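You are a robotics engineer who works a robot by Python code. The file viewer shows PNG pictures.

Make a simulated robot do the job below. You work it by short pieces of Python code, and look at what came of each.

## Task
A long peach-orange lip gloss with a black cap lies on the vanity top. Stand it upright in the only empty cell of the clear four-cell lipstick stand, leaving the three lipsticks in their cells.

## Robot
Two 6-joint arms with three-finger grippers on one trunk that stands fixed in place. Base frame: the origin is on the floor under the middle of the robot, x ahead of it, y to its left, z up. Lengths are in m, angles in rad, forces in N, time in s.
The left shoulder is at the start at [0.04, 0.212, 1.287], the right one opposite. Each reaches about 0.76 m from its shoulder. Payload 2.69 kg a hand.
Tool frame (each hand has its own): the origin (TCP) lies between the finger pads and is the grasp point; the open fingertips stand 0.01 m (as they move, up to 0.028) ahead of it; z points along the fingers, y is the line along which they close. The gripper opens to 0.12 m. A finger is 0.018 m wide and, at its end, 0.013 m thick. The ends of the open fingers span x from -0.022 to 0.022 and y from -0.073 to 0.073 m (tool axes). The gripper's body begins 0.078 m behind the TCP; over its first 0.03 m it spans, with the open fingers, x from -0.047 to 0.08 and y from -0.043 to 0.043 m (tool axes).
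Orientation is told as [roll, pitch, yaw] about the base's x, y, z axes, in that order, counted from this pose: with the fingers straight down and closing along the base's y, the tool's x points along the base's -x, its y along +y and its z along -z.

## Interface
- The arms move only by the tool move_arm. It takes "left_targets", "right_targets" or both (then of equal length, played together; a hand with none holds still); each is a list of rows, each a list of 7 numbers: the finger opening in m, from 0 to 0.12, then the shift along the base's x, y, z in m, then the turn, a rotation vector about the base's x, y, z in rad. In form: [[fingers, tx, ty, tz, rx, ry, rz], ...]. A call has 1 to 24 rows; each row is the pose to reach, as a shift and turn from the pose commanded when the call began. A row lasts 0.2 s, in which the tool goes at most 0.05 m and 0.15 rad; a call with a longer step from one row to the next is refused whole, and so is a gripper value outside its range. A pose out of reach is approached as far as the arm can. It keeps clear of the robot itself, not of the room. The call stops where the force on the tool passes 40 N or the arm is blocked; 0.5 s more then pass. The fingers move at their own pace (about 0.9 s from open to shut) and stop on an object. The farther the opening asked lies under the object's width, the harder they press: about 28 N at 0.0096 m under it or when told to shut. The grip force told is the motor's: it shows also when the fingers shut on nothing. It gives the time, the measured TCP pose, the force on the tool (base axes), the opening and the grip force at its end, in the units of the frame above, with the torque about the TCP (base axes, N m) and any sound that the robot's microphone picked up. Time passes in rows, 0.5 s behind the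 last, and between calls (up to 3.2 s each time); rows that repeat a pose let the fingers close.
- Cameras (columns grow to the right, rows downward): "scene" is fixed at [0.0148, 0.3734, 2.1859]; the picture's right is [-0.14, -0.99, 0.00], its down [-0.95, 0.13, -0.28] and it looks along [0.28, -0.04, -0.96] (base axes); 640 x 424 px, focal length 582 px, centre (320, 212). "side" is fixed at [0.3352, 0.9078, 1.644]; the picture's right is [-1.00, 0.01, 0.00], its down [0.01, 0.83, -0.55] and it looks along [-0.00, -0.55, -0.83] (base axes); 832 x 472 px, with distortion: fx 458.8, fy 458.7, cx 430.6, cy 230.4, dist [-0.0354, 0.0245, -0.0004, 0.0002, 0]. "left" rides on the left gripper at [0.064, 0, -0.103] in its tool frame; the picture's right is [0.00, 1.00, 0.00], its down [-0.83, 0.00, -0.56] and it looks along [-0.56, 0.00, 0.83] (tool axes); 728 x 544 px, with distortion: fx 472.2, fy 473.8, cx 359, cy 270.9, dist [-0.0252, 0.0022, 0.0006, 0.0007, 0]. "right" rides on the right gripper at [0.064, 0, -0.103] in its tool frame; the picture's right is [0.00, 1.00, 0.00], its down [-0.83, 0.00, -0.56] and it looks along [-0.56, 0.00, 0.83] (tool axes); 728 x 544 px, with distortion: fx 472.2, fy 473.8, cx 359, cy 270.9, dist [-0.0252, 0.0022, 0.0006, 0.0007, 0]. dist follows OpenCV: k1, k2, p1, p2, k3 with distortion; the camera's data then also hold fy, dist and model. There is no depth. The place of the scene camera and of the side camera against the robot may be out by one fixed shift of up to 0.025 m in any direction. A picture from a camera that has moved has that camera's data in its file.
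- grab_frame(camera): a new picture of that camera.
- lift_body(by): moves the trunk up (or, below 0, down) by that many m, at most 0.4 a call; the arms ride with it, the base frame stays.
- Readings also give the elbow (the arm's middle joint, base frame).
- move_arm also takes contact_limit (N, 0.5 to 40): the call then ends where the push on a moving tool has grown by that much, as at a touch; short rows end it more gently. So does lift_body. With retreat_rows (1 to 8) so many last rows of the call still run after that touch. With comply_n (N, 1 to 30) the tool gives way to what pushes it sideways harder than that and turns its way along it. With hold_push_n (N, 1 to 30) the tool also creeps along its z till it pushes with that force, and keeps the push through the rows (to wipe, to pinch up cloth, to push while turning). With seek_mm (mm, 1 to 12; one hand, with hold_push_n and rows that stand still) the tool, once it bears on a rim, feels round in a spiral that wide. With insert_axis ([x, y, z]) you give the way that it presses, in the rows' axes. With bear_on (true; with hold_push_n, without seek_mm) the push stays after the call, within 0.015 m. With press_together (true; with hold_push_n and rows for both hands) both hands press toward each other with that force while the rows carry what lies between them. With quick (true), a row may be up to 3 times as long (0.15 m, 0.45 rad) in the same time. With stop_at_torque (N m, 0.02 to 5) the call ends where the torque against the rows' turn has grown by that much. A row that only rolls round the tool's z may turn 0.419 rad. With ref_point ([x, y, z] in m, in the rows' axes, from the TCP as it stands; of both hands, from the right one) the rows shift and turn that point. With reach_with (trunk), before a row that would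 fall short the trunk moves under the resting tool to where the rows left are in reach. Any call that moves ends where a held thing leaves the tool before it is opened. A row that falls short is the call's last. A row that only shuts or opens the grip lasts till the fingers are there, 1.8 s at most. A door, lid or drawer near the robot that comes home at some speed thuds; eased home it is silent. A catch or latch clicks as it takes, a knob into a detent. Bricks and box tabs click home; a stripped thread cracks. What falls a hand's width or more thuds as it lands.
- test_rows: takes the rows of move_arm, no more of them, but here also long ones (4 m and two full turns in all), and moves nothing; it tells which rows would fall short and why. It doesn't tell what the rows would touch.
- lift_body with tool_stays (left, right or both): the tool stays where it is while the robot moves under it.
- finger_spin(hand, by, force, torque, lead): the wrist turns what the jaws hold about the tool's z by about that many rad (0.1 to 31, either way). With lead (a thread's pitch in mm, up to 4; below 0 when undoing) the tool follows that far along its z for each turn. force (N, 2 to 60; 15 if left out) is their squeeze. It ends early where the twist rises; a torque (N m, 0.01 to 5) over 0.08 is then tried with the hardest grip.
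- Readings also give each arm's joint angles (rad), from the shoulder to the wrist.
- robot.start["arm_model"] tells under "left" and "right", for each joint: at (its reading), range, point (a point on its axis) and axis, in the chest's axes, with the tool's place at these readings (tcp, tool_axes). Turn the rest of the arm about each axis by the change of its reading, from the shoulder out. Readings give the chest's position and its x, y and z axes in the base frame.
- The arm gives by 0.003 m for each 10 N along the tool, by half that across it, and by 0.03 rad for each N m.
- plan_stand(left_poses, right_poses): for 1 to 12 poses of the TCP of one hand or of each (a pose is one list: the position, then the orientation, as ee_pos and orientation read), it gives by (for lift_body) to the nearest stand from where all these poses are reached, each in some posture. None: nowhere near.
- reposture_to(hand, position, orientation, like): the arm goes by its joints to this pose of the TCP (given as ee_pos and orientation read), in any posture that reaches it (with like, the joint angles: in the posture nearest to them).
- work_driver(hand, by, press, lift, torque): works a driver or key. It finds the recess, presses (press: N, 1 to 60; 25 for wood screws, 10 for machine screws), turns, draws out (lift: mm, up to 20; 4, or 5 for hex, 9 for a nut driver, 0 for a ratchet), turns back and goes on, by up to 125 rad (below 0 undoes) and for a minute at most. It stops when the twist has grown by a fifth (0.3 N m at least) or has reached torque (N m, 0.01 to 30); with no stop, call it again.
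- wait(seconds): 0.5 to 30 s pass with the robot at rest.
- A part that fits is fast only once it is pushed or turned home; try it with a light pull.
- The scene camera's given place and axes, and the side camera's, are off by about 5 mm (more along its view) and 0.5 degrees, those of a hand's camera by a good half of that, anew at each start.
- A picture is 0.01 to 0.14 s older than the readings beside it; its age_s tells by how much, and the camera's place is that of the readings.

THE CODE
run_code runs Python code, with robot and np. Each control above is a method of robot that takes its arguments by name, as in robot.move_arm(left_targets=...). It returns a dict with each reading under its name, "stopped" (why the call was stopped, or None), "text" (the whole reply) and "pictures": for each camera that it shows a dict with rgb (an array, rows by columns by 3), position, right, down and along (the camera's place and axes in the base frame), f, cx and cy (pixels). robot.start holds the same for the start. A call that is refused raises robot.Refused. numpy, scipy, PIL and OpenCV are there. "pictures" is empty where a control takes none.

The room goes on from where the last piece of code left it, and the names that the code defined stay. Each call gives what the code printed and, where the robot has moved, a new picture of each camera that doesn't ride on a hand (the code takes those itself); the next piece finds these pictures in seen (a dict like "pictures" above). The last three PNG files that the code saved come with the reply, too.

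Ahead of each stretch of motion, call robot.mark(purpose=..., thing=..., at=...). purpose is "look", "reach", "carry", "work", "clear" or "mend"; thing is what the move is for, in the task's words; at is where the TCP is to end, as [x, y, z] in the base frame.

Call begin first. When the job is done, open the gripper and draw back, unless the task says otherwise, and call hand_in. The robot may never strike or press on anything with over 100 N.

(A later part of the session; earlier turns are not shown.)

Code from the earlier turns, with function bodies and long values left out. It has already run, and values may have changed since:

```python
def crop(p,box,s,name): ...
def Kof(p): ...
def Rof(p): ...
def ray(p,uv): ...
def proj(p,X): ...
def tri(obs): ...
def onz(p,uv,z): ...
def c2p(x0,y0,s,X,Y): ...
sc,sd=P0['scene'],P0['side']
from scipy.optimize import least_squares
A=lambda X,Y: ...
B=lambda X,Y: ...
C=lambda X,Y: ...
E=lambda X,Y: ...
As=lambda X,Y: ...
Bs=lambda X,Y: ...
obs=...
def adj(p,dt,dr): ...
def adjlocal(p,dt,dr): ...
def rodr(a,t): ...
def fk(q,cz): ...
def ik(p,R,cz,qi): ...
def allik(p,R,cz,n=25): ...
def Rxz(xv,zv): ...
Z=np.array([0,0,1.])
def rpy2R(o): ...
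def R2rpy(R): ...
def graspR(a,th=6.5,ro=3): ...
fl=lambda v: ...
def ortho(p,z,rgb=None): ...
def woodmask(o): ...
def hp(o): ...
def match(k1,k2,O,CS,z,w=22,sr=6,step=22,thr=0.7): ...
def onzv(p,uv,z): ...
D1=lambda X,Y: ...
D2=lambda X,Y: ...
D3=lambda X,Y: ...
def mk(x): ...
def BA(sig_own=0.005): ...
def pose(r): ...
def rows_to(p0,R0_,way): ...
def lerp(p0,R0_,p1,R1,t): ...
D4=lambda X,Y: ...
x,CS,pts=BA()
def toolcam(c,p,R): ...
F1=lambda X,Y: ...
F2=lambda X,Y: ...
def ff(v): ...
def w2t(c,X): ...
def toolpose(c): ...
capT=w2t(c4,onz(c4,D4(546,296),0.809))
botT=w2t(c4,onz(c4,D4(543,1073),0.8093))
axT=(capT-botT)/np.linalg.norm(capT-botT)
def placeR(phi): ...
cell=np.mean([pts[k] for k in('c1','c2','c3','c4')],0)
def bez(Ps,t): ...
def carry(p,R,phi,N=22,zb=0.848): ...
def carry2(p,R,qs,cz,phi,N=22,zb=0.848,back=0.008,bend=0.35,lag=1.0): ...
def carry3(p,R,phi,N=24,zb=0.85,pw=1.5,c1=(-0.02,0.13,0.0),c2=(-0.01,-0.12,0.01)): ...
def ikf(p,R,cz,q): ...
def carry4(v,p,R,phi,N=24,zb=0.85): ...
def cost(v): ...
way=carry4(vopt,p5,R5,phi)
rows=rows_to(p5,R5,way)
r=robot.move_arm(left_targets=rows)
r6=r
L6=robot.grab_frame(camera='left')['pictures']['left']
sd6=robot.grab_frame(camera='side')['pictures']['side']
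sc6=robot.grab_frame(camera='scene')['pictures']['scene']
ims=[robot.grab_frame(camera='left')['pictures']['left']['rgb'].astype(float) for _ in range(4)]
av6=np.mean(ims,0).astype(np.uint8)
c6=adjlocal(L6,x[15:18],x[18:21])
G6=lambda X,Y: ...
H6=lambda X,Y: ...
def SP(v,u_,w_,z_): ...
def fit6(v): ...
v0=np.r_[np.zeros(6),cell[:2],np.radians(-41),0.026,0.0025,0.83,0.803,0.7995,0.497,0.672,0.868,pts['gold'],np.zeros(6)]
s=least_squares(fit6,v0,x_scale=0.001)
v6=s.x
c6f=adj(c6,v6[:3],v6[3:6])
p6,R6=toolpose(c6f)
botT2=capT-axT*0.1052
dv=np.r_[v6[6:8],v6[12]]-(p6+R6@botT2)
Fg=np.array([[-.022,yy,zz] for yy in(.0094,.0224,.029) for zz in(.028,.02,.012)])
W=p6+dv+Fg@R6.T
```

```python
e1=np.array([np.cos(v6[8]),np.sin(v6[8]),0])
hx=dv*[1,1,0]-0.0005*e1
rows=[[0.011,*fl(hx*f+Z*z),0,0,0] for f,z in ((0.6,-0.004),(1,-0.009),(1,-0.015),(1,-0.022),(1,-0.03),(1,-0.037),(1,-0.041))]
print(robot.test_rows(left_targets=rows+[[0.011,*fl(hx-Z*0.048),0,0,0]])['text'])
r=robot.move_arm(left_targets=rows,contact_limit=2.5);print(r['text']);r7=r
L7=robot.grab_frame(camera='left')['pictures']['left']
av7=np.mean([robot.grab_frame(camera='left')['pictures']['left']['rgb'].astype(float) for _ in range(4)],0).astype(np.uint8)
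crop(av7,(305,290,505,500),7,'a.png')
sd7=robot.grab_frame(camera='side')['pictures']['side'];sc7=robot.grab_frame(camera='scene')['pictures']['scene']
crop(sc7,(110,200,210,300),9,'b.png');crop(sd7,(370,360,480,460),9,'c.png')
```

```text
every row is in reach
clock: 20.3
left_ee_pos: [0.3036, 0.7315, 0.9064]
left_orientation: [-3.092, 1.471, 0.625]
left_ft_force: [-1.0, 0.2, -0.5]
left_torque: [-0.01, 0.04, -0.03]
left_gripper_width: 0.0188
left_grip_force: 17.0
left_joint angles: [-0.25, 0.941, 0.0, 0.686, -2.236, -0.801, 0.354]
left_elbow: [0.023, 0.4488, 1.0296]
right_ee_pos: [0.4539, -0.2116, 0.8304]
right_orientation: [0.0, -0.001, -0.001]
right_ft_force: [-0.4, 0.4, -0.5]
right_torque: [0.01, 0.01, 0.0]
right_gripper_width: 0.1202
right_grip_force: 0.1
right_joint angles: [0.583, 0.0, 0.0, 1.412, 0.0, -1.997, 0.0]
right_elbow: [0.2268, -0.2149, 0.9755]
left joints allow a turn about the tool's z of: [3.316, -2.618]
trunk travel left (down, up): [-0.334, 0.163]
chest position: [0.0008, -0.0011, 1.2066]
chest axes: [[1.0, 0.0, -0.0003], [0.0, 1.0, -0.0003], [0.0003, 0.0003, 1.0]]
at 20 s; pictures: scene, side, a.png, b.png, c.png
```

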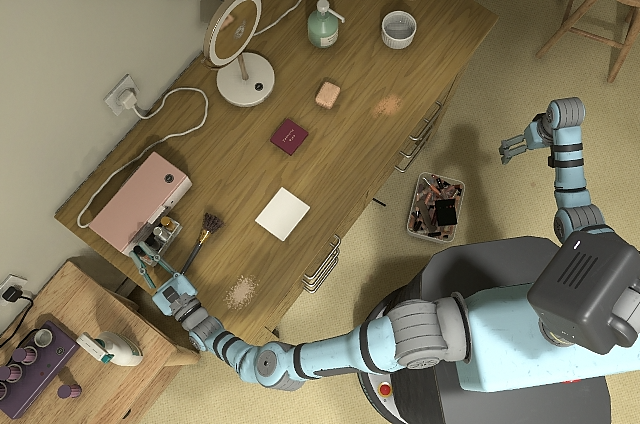

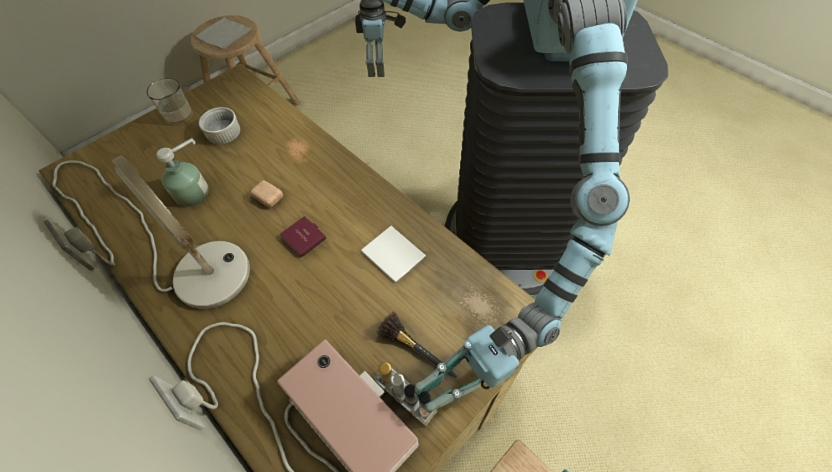

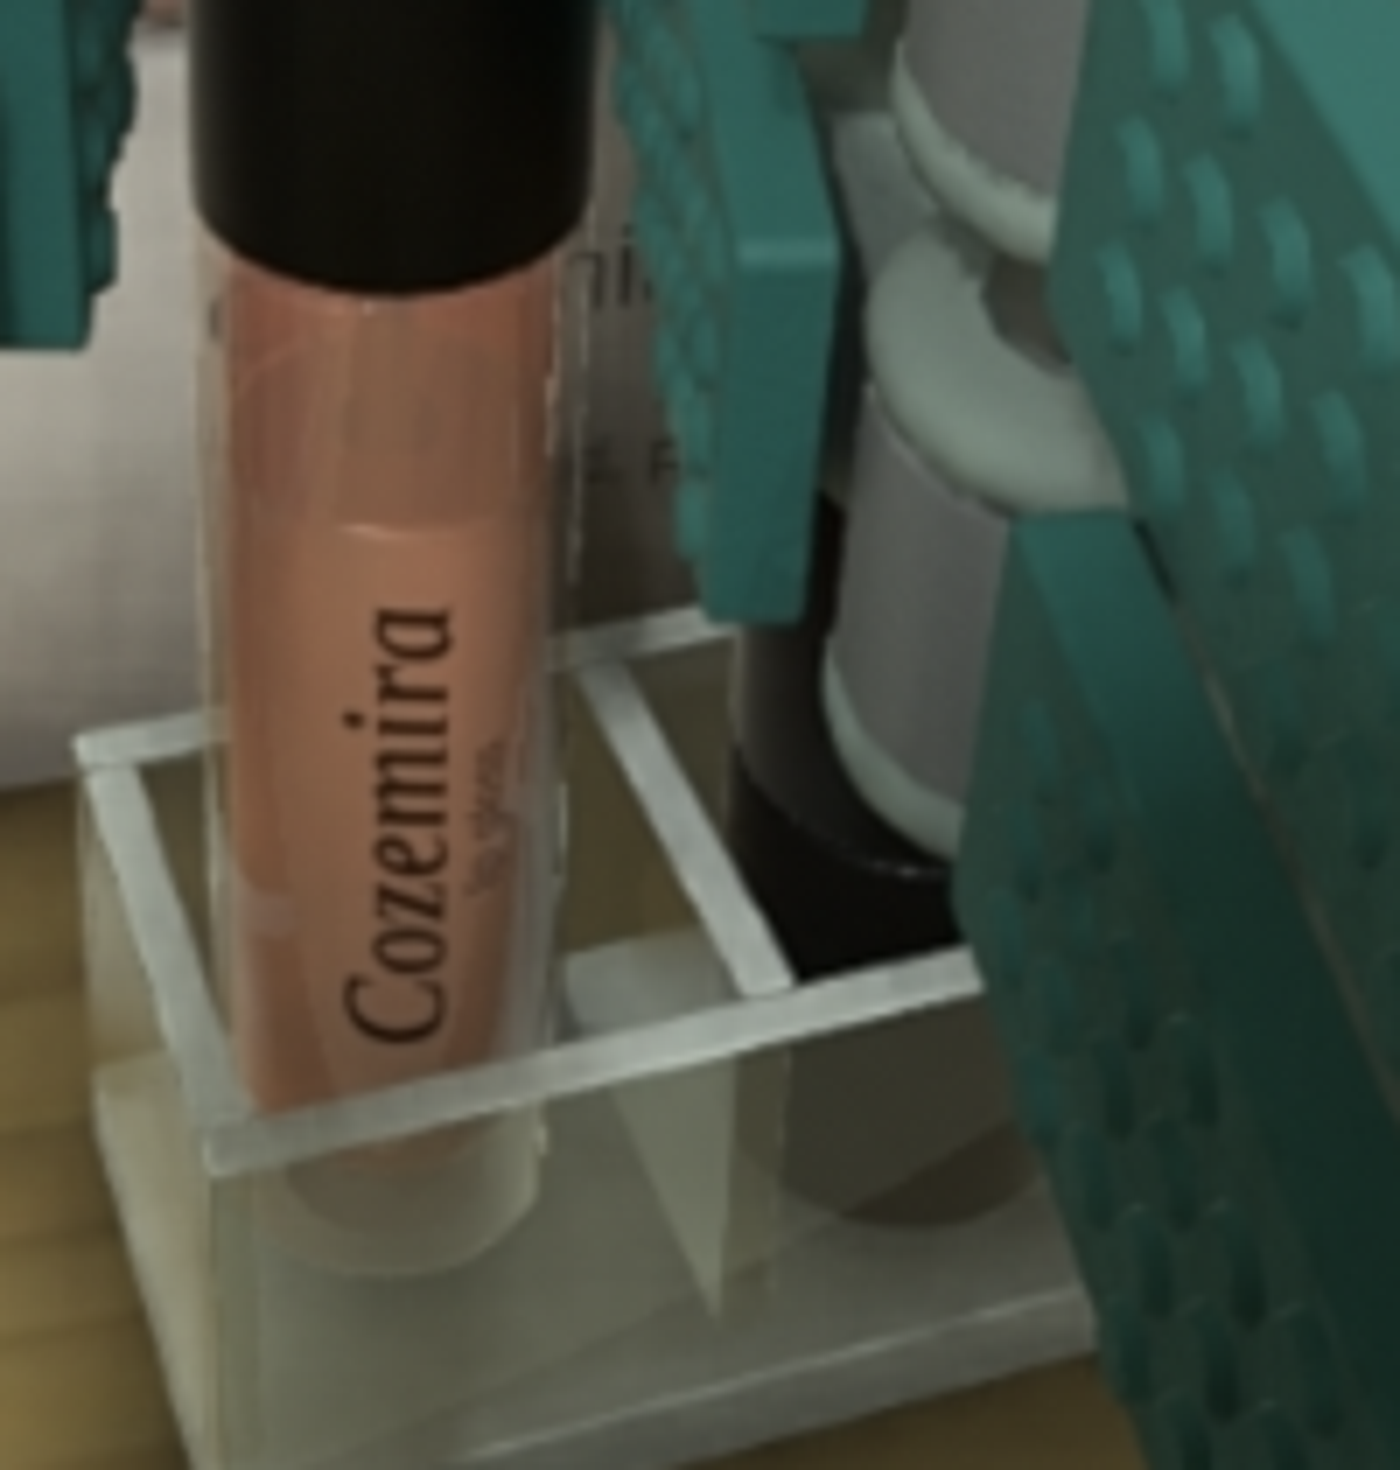

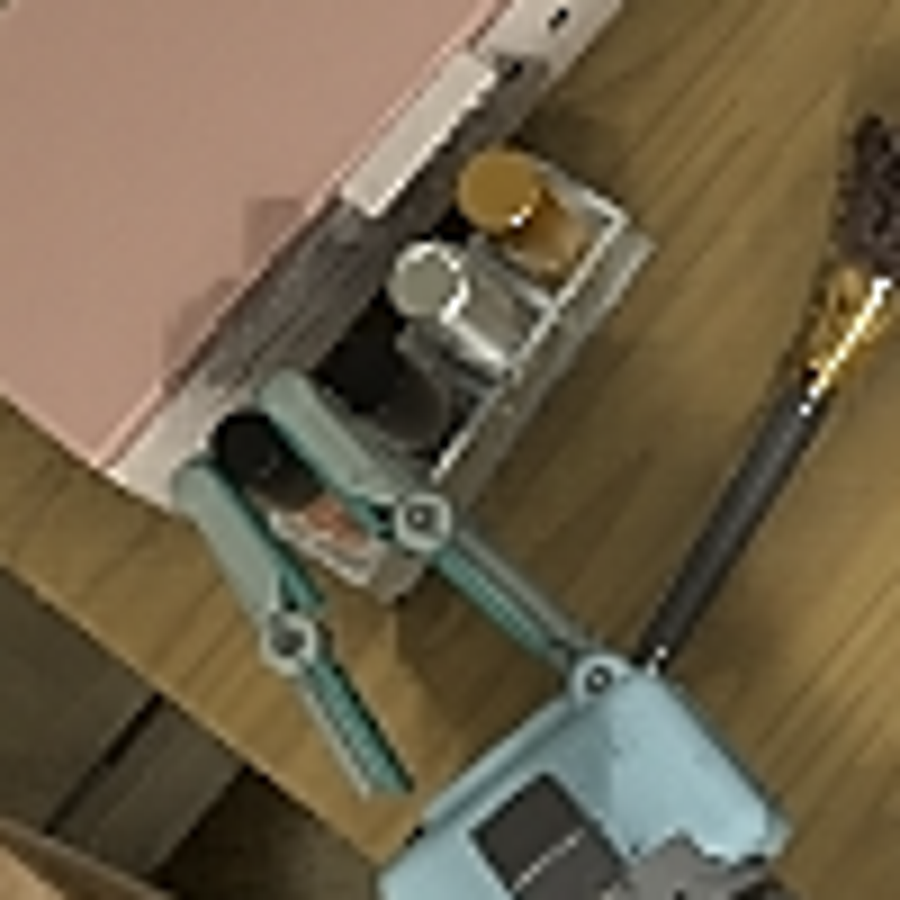

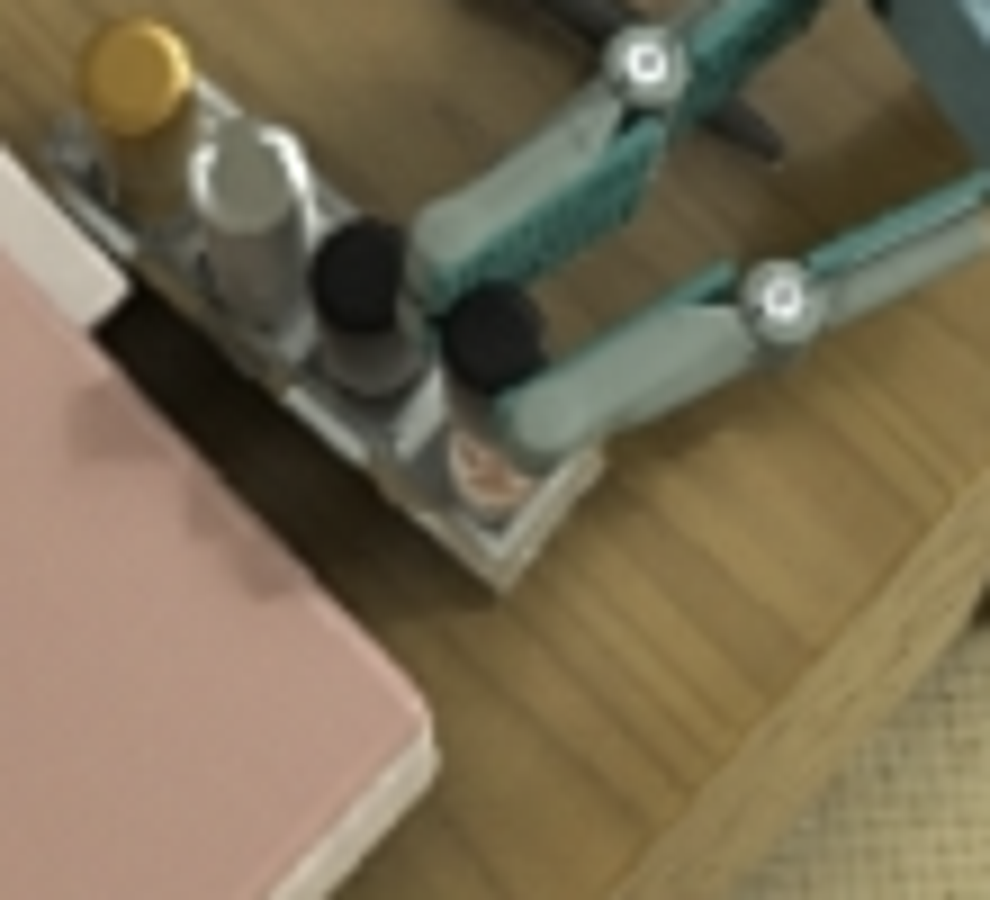

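```python
G7=lambda X,Y:c2p(305,290,7,X,Y)
c7=adjlocal(L7,x[15:18],x[18:21])
def fit7(u):
    v=v6;c=adj(c7,u[:3],u[3:6]);h=v[9]/2;o=h+v[10];zr,zf,zt_=v[11:14];r=[(u[:3]-v6[:3])/0.0015,(u[3:6]-v6[3:6])/0.003]
    for uv,X in [((73,735),(-o,o,zr)),((213,1175),(-o,-o,zr)),((135,760),(-h,h,zr)),((745,995),(h,-h,zr)),((578,671),(h,h,zr)),((797,985),(o,-h,zr)),((620,659),(o,h,zr)),((95,1073),(-o,o,zf))]:
        r.append((proj(c,SP(v,*X))[0]-G7(*uv))/0.5)
    pp,RR=toolpose(c);cw=pp+RR@capT
    r.append((proj(CS['sd'],cw)[0]-c2p(370,360,9,492,335))/0.5)
    return np.concatenate(r)
s=least_squares(fit7,v6[:6],x_scale=0.001);print(s.x,s.cost)
c7f=adj(c7,s.x[:3],s.x[3:]);p7,R7=toolpose(c7f);b7=p7+R7@botT2;print(p7,b7,R7@axT,np.r_[v6[6:8],v6[12]]-b7)
an=np.linspace(0,2*np.pi,90);ring=(proj(c7f,b7+0.009*np.c_[np.cos(an),np.sin(an),0*an])+0.5-[305,290])*7;print(ring.min(0),ring.max(0))
o=v6[9]/2+v6[10]
for z_ in v6[12:14]: print((proj(c7f,[SP(v6,u_,-o,z_) for u_ in(0.0,0.02,0.04)])+0.5-[305,290])*7)
```

```text
[ 0.0012 -0.0023 -0.0035 -0.     -0.0055 -0.0003] 3.7815759929232216
[0.305  0.7331 0.9038] [0.3235 0.7455 0.8089] [ 0.0024 -0.0038  1.    ] [ 0.0012 -0.0016 -0.0052]
[ 231.8572 1028.1451] [ 551.5294 1286.7807]
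[[ 516.24   1448.1142]
 [ 862.2678 1352.747 ]
 [1188.978  1261.9028]]
[[ 515.0736 1495.0806]
 [ 857.5997 1399.4166]
 [1181.2129 1308.2244]]
at 20 s; pictures: none, as the robot has not moved
```

```python
rows=[[0.011,0.0005*f,-0.0007*f,z,0,0,0] for f,z in ((0.6,-0.002),(1,-0.0038),(1,-0.005),(1,-0.006))]
r=robot.move_arm(left_targets=rows,contact_limit=2.0);print(r['text']);r8=r
av8=np.mean([robot.grab_frame(camera='left')['pictures']['left']['rgb'].astype(float) for _ in range(4)],0).astype(np.uint8)
crop(av8,(305,290,505,500),7,'a.png')
d=R7[:,2]*[1,1,0];d/=np.linalg.norm(d)
back=[[0.034,*fl(-d*b_+Z*z_),0,0,0] for b_,z_ in ((0.005,0.001),(0.016,0.003),(0.035,0.007),(0.06,0.012),(0.085,0.018),(0.102,0.023),(0.11,0.025))]
print(robot.test_rows(left_targets=back)['text'])
q=np.array(r['left_joint angles']);pp,RR=pose(r)
for b_ in back:
    q,e=ik(pp+b_[1:4],RR,1.2066,q);P=fk(q,1.2066)[2];print(np.round(q,2),round(e,4),P[3],P[5])
```

```text
clock: 21.4
left_ee_pos: [0.3036, 0.7315, 0.902]
left_orientation: [-3.097, 1.47, 0.62]
left_ft_force: [0.6, 0.9, -0.1]
left_torque: [-0.04, -0.01, 0.03]
left_gripper_width: 0.0188
left_grip_force: 16.7
left_joint angles: [-0.206, 0.922, 0.0, 0.63, -2.299, -0.817, 0.389]
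left_elbow: [0.0312, 0.4426, 1.0282]
right_ee_pos: [0.4538, -0.2116, 0.8305]
right_orientation: [0.0, -0.001, -0.001]
right_ft_force: [-0.1, -1.1, -0.3]
right_torque: [-0.01, 0.01, 0.0]
right_gripper_width: 0.1202
right_grip_force: 0.0
right_joint angles: [0.583, 0.0, 0.0, 1.414, 0.0, -1.997, 0.0]
right_elbow: [0.2268, -0.2149, 0.9755]
left joints allow a turn about the tool's z of: [3.316, -2.618]
trunk travel left (down, up): [-0.334, 0.163]
chest position: [0.0006, -0.0011, 1.2066]
chest axes: [[1.0, 0.0, -0.0001], [0.0, 1.0, -0.0003], [0.0001, 0.0003, 1.0]]
every row is in reach
[-0.28  0.93  0.    0.7  -2.21 -0.82  0.34] 0.0 [0.02   0.4485 1.0317] [0.1154 0.6095 0.8808]
[-0.38  0.95  0.    0.8  -2.09 -0.83  0.26] 0.0 [0.0042 0.4518 1.039 ] [0.1061 0.6036 0.8828]
[-0.53  0.99  0.    0.94 -1.91 -0.87  0.15] 0.0 [-0.017   0.4575  1.0538] [0.0902 0.5932 0.8868]
[-0.71  1.03  0.    1.09 -1.73 -0.96  0.06] 0.0 [-0.0363  0.4639  1.0743] [0.0692 0.5796 0.8918]
[-0.88  1.07  0.    1.22 -1.6  -1.07 -0.  ] 0.0 [-0.0488  0.4701  1.0958] [0.0482 0.566  0.8978]
[-0.99  1.1   0.    1.29 -1.53 -1.16 -0.03] 0.0 [-0.0537  0.4744  1.111 ] [0.034  0.5568 0.9028]
[-1.04  1.12  0.    1.33 -1.5  -1.2  -0.04] 0.0 [-0.0554  0.476   1.1173] [0.0273 0.5524 0.9048]
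at 21 s; pictures: scene, side, a.png
```

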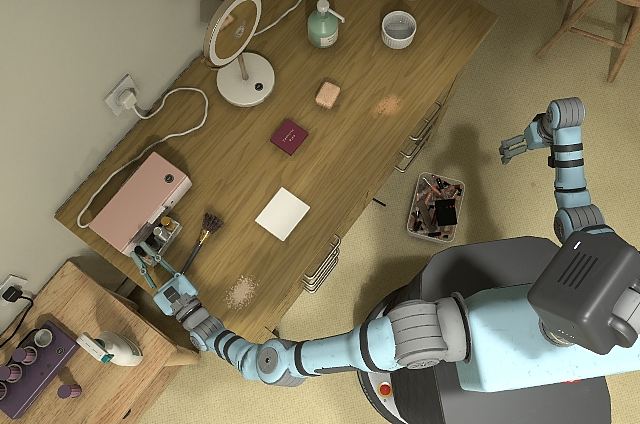

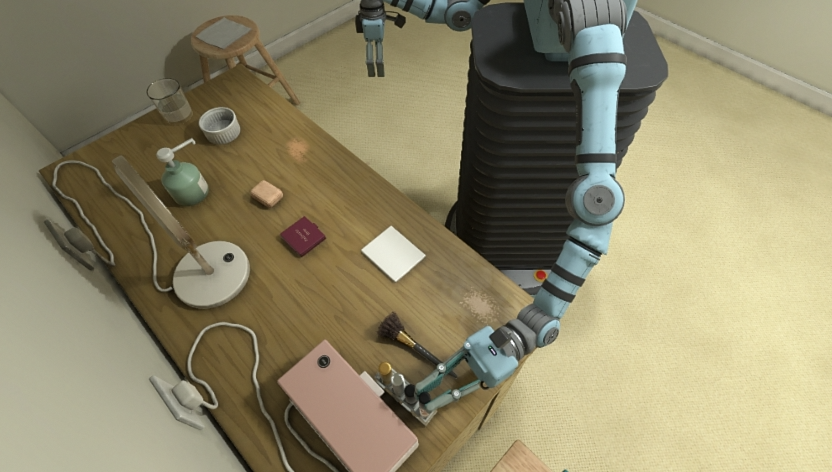

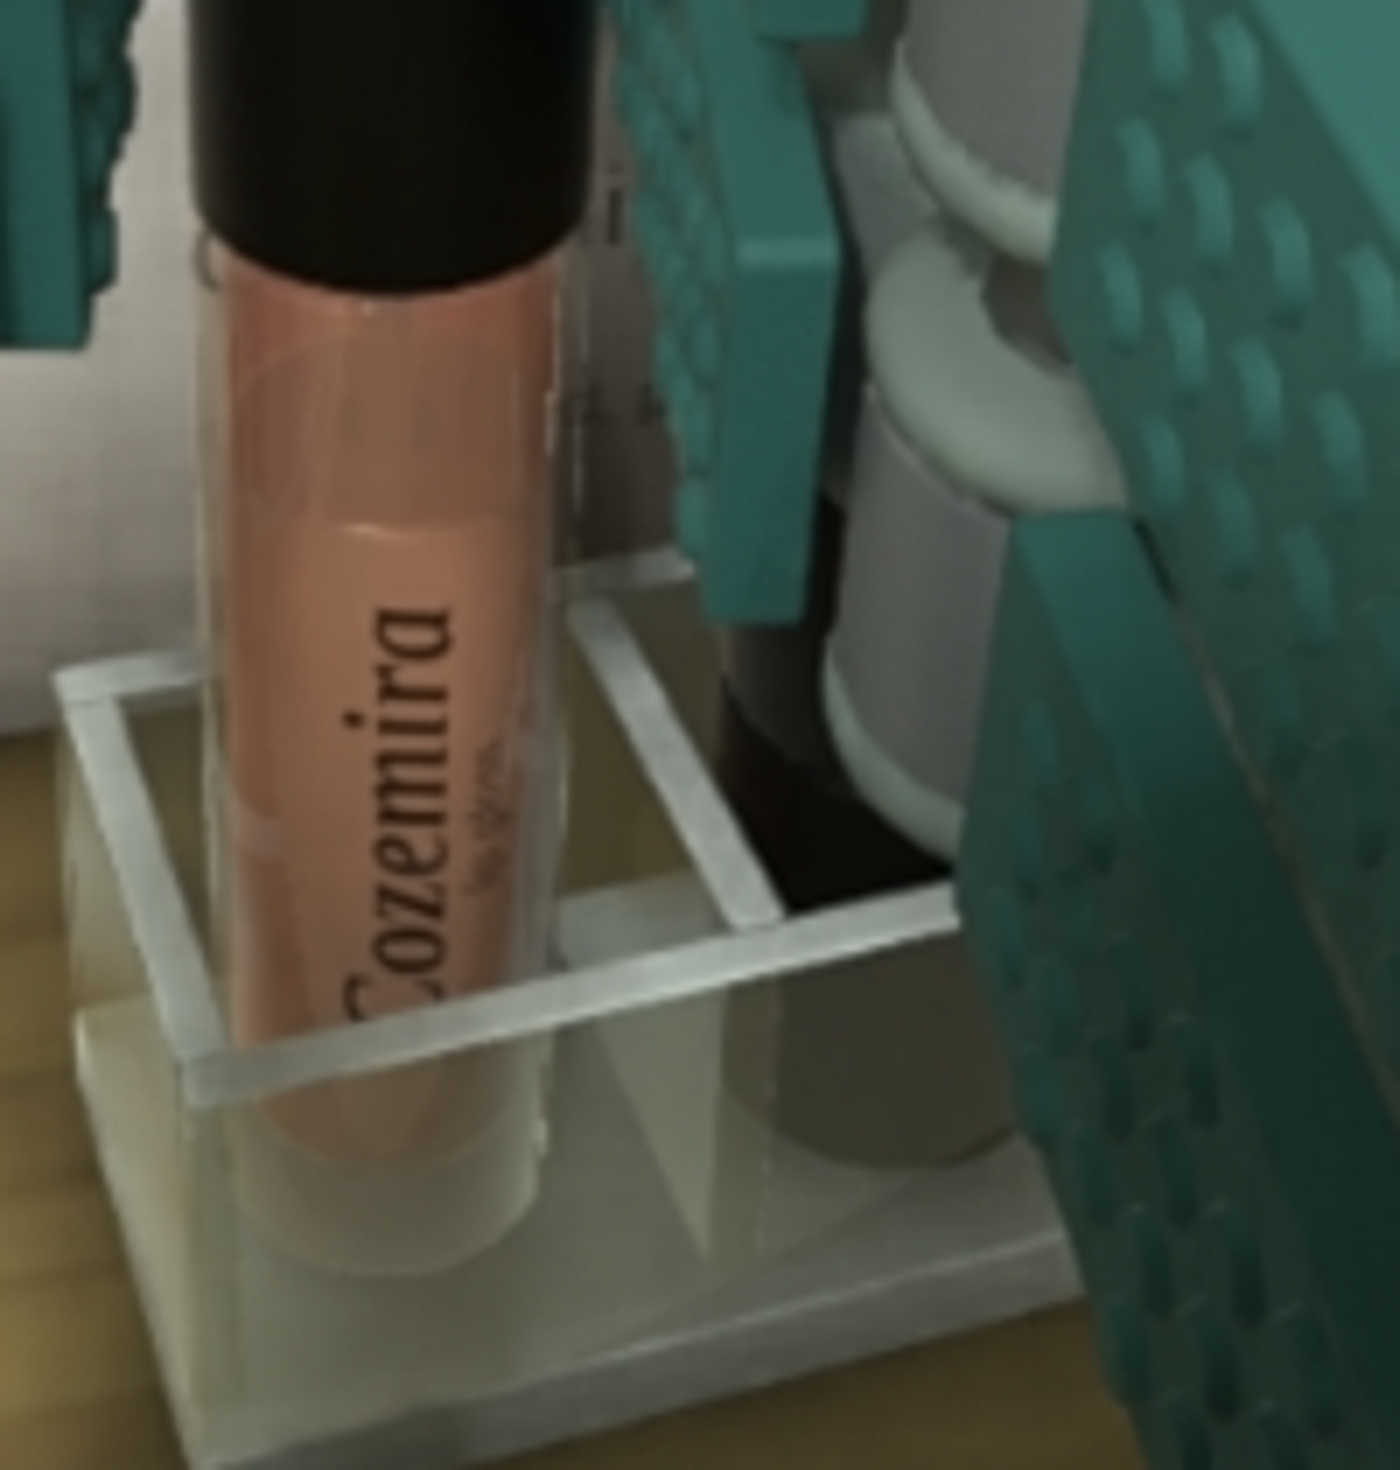

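```python
def fit8(u):
    v=v6;c=adj(c7f,u[:3]+[0,0,-0.005],u[3:6]);h=v[9]/2;o=h+v[10];zr,zf,zt_=v[11:14];r=[u[:3]/0.001,u[3:6]/0.001]
    for uv,X in [((51,672),(-o,o,zr)),((192,1108),(-o,-o,zr)),((118,696),(-h,h,zr)),((734,927),(h,-h,zr)),((786,914),(o,-h,zr)),((607,596),(o,h,zr)),((76,1015),(-o,o,zf))]:
        r.append((proj(c,SP(v,*X))[0]-G7(*uv))/0.5)
    return np.concatenate(r)
s=least_squares(fit8,np.zeros(6),x_scale=0.001);print(s.x,s.cost)
c8f=adj(c7f,s.x[:3]+[0,0,-0.005],s.x[3:]);p8,R8=toolpose(c8f);b8=p8+R8@botT2;print(b8,R8@axT,np.r_[v6[6:8],v6[12]]-b8)
```

```text
[ 0.0006 -0.0006 -0.      0.0001 -0.0001 -0.0003] 1.744626141933803
[0.3242 0.7449 0.8039] [ 0.0023 -0.0039  1.    ] [ 0.0005 -0.001  -0.0002]
at 21 s; pictures: none, as the robot has not moved
```

```python
back=[[0.03,0,0,0,0,0,0]]+[[w_,*fl(-d*b_+Z*z_),0,0,0] for w_,b_,z_ in ((0.03,0.005,0.002),(0.03,0.016,0.005),(0.03,0.035,0.009),(0.03,0.06,0.013),(0.07,0.085,0.017),(0.07,0.102,0.019),(0.07,0.11,0.02))]
robot.mark(purpose='clear',thing='lip gloss',at=fl(pose(r8)[0]+back[-1][1:4]))
r=robot.move_arm(left_targets=back);print(r['text']);r9=r
L9=robot.grab_frame(camera='left')['pictures']['left'];crop(L9,(0,0,728,544),2,'a.png')
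sd9=robot.grab_frame(camera='side')['pictures']['side'];sc9=robot.grab_frame(camera='scene')['pictures']['scene']
crop(sc9,(120,190,220,290),9,'b.png');crop(sd9,(350,340,460,440),9,'c.png')
```

```text
clock: 23.6
left_ee_pos: [0.2122, 0.6708, 0.9218]
left_orientation: [-3.054, 1.475, 0.664]
left_ft_force: [-0.3, -0.1, 0.9]
left_torque: [0.03, -0.02, -0.03]
left_gripper_width: 0.07
left_grip_force: 0.1
left_joint angles: [-1.004, 1.096, 0.0, 1.311, -1.529, -1.169, -0.051]
left_elbow: [-0.0575, 0.4727, 1.1102]
right_ee_pos: [0.4538, -0.2117, 0.8305]
right_orientation: [0.0, -0.001, -0.001]
right_ft_force: [0.7, 0.1, 0.4]
right_torque: [0.04, -0.02, -0.02]
right_gripper_width: 0.1202
right_grip_force: 0.1
right_joint angles: [0.583, 0.0, 0.0, 1.412, 0.0, -1.997, 0.0]
right_elbow: [0.2268, -0.2149, 0.9755]
left joints allow a turn about the tool's z of: [2.967, -2.967]
trunk travel left (down, up): [-0.334, 0.163]
chest position: [0.0006, -0.0012, 1.2066]
chest axes: [[1.0, 0.0, -0.0001], [0.0, 1.0, -0.0002], [0.0001, 0.0002, 1.0]]
at 24 s; pictures: scene, side, a.png, b.png, c.png
```

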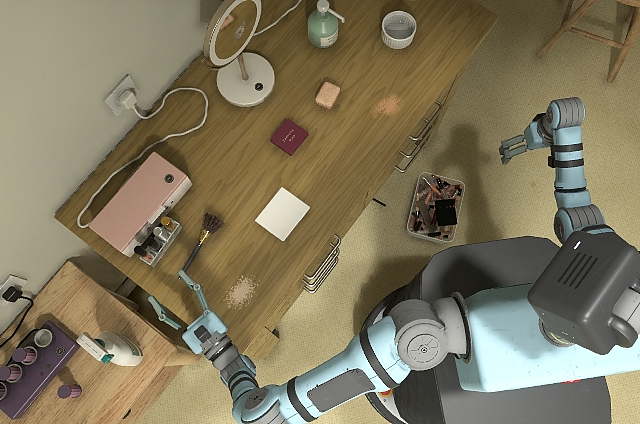

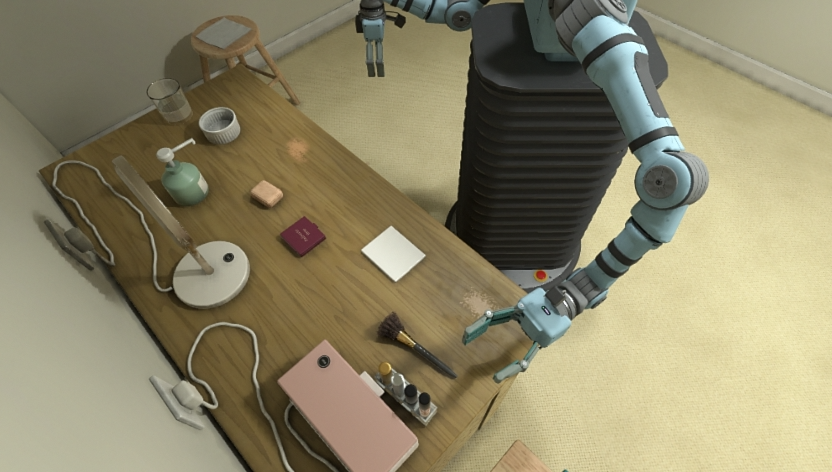

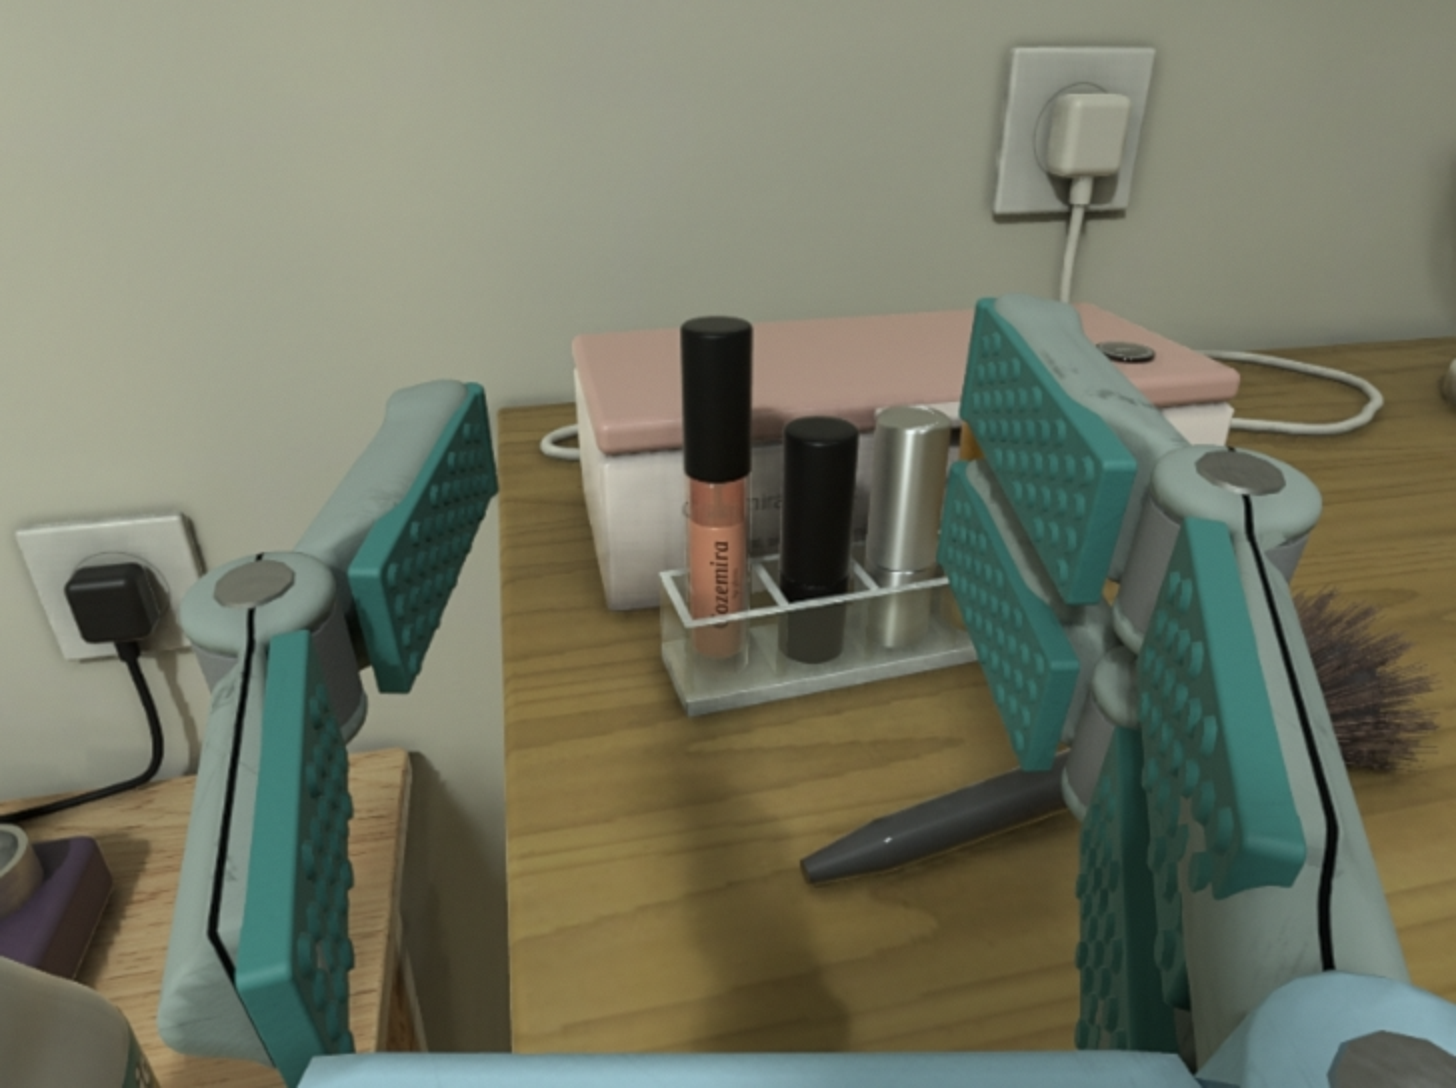

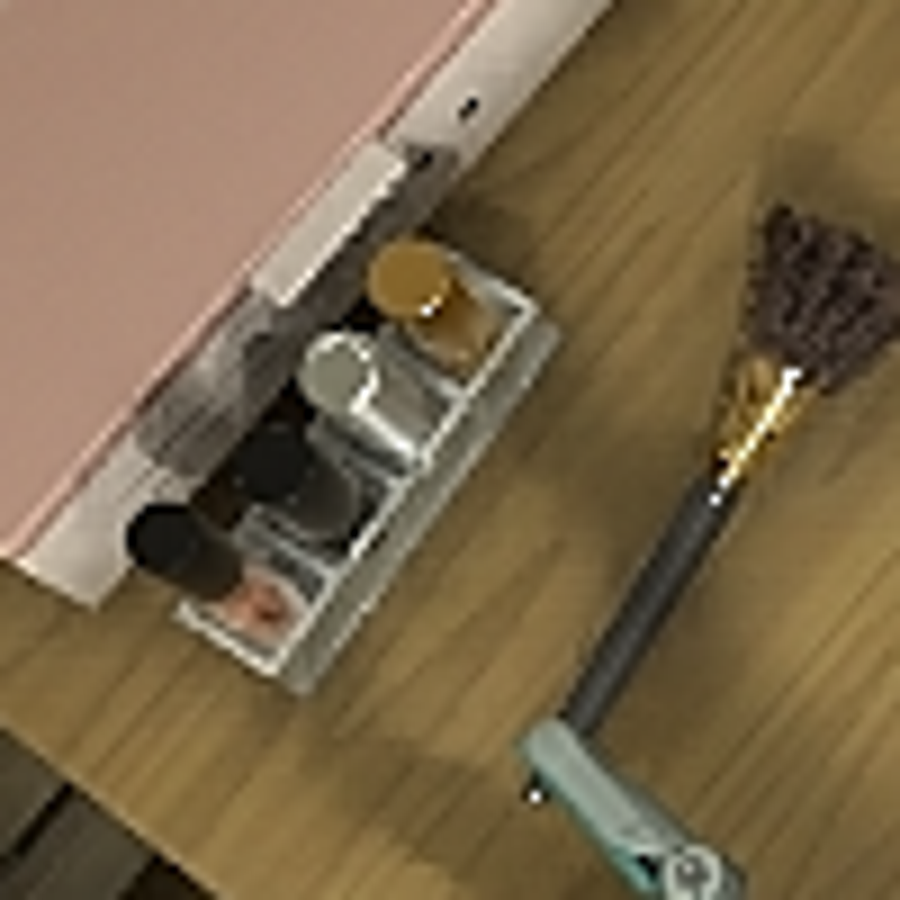

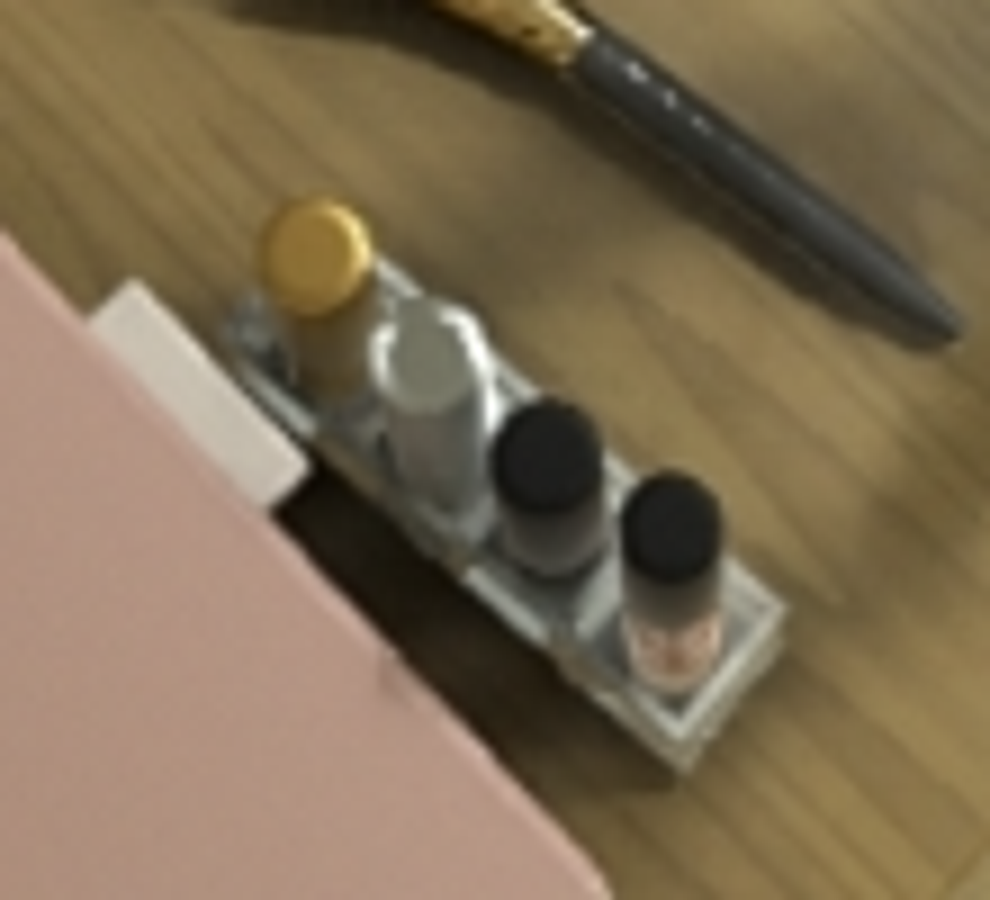

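Request:
hand_in()

```text
Handed in.
```

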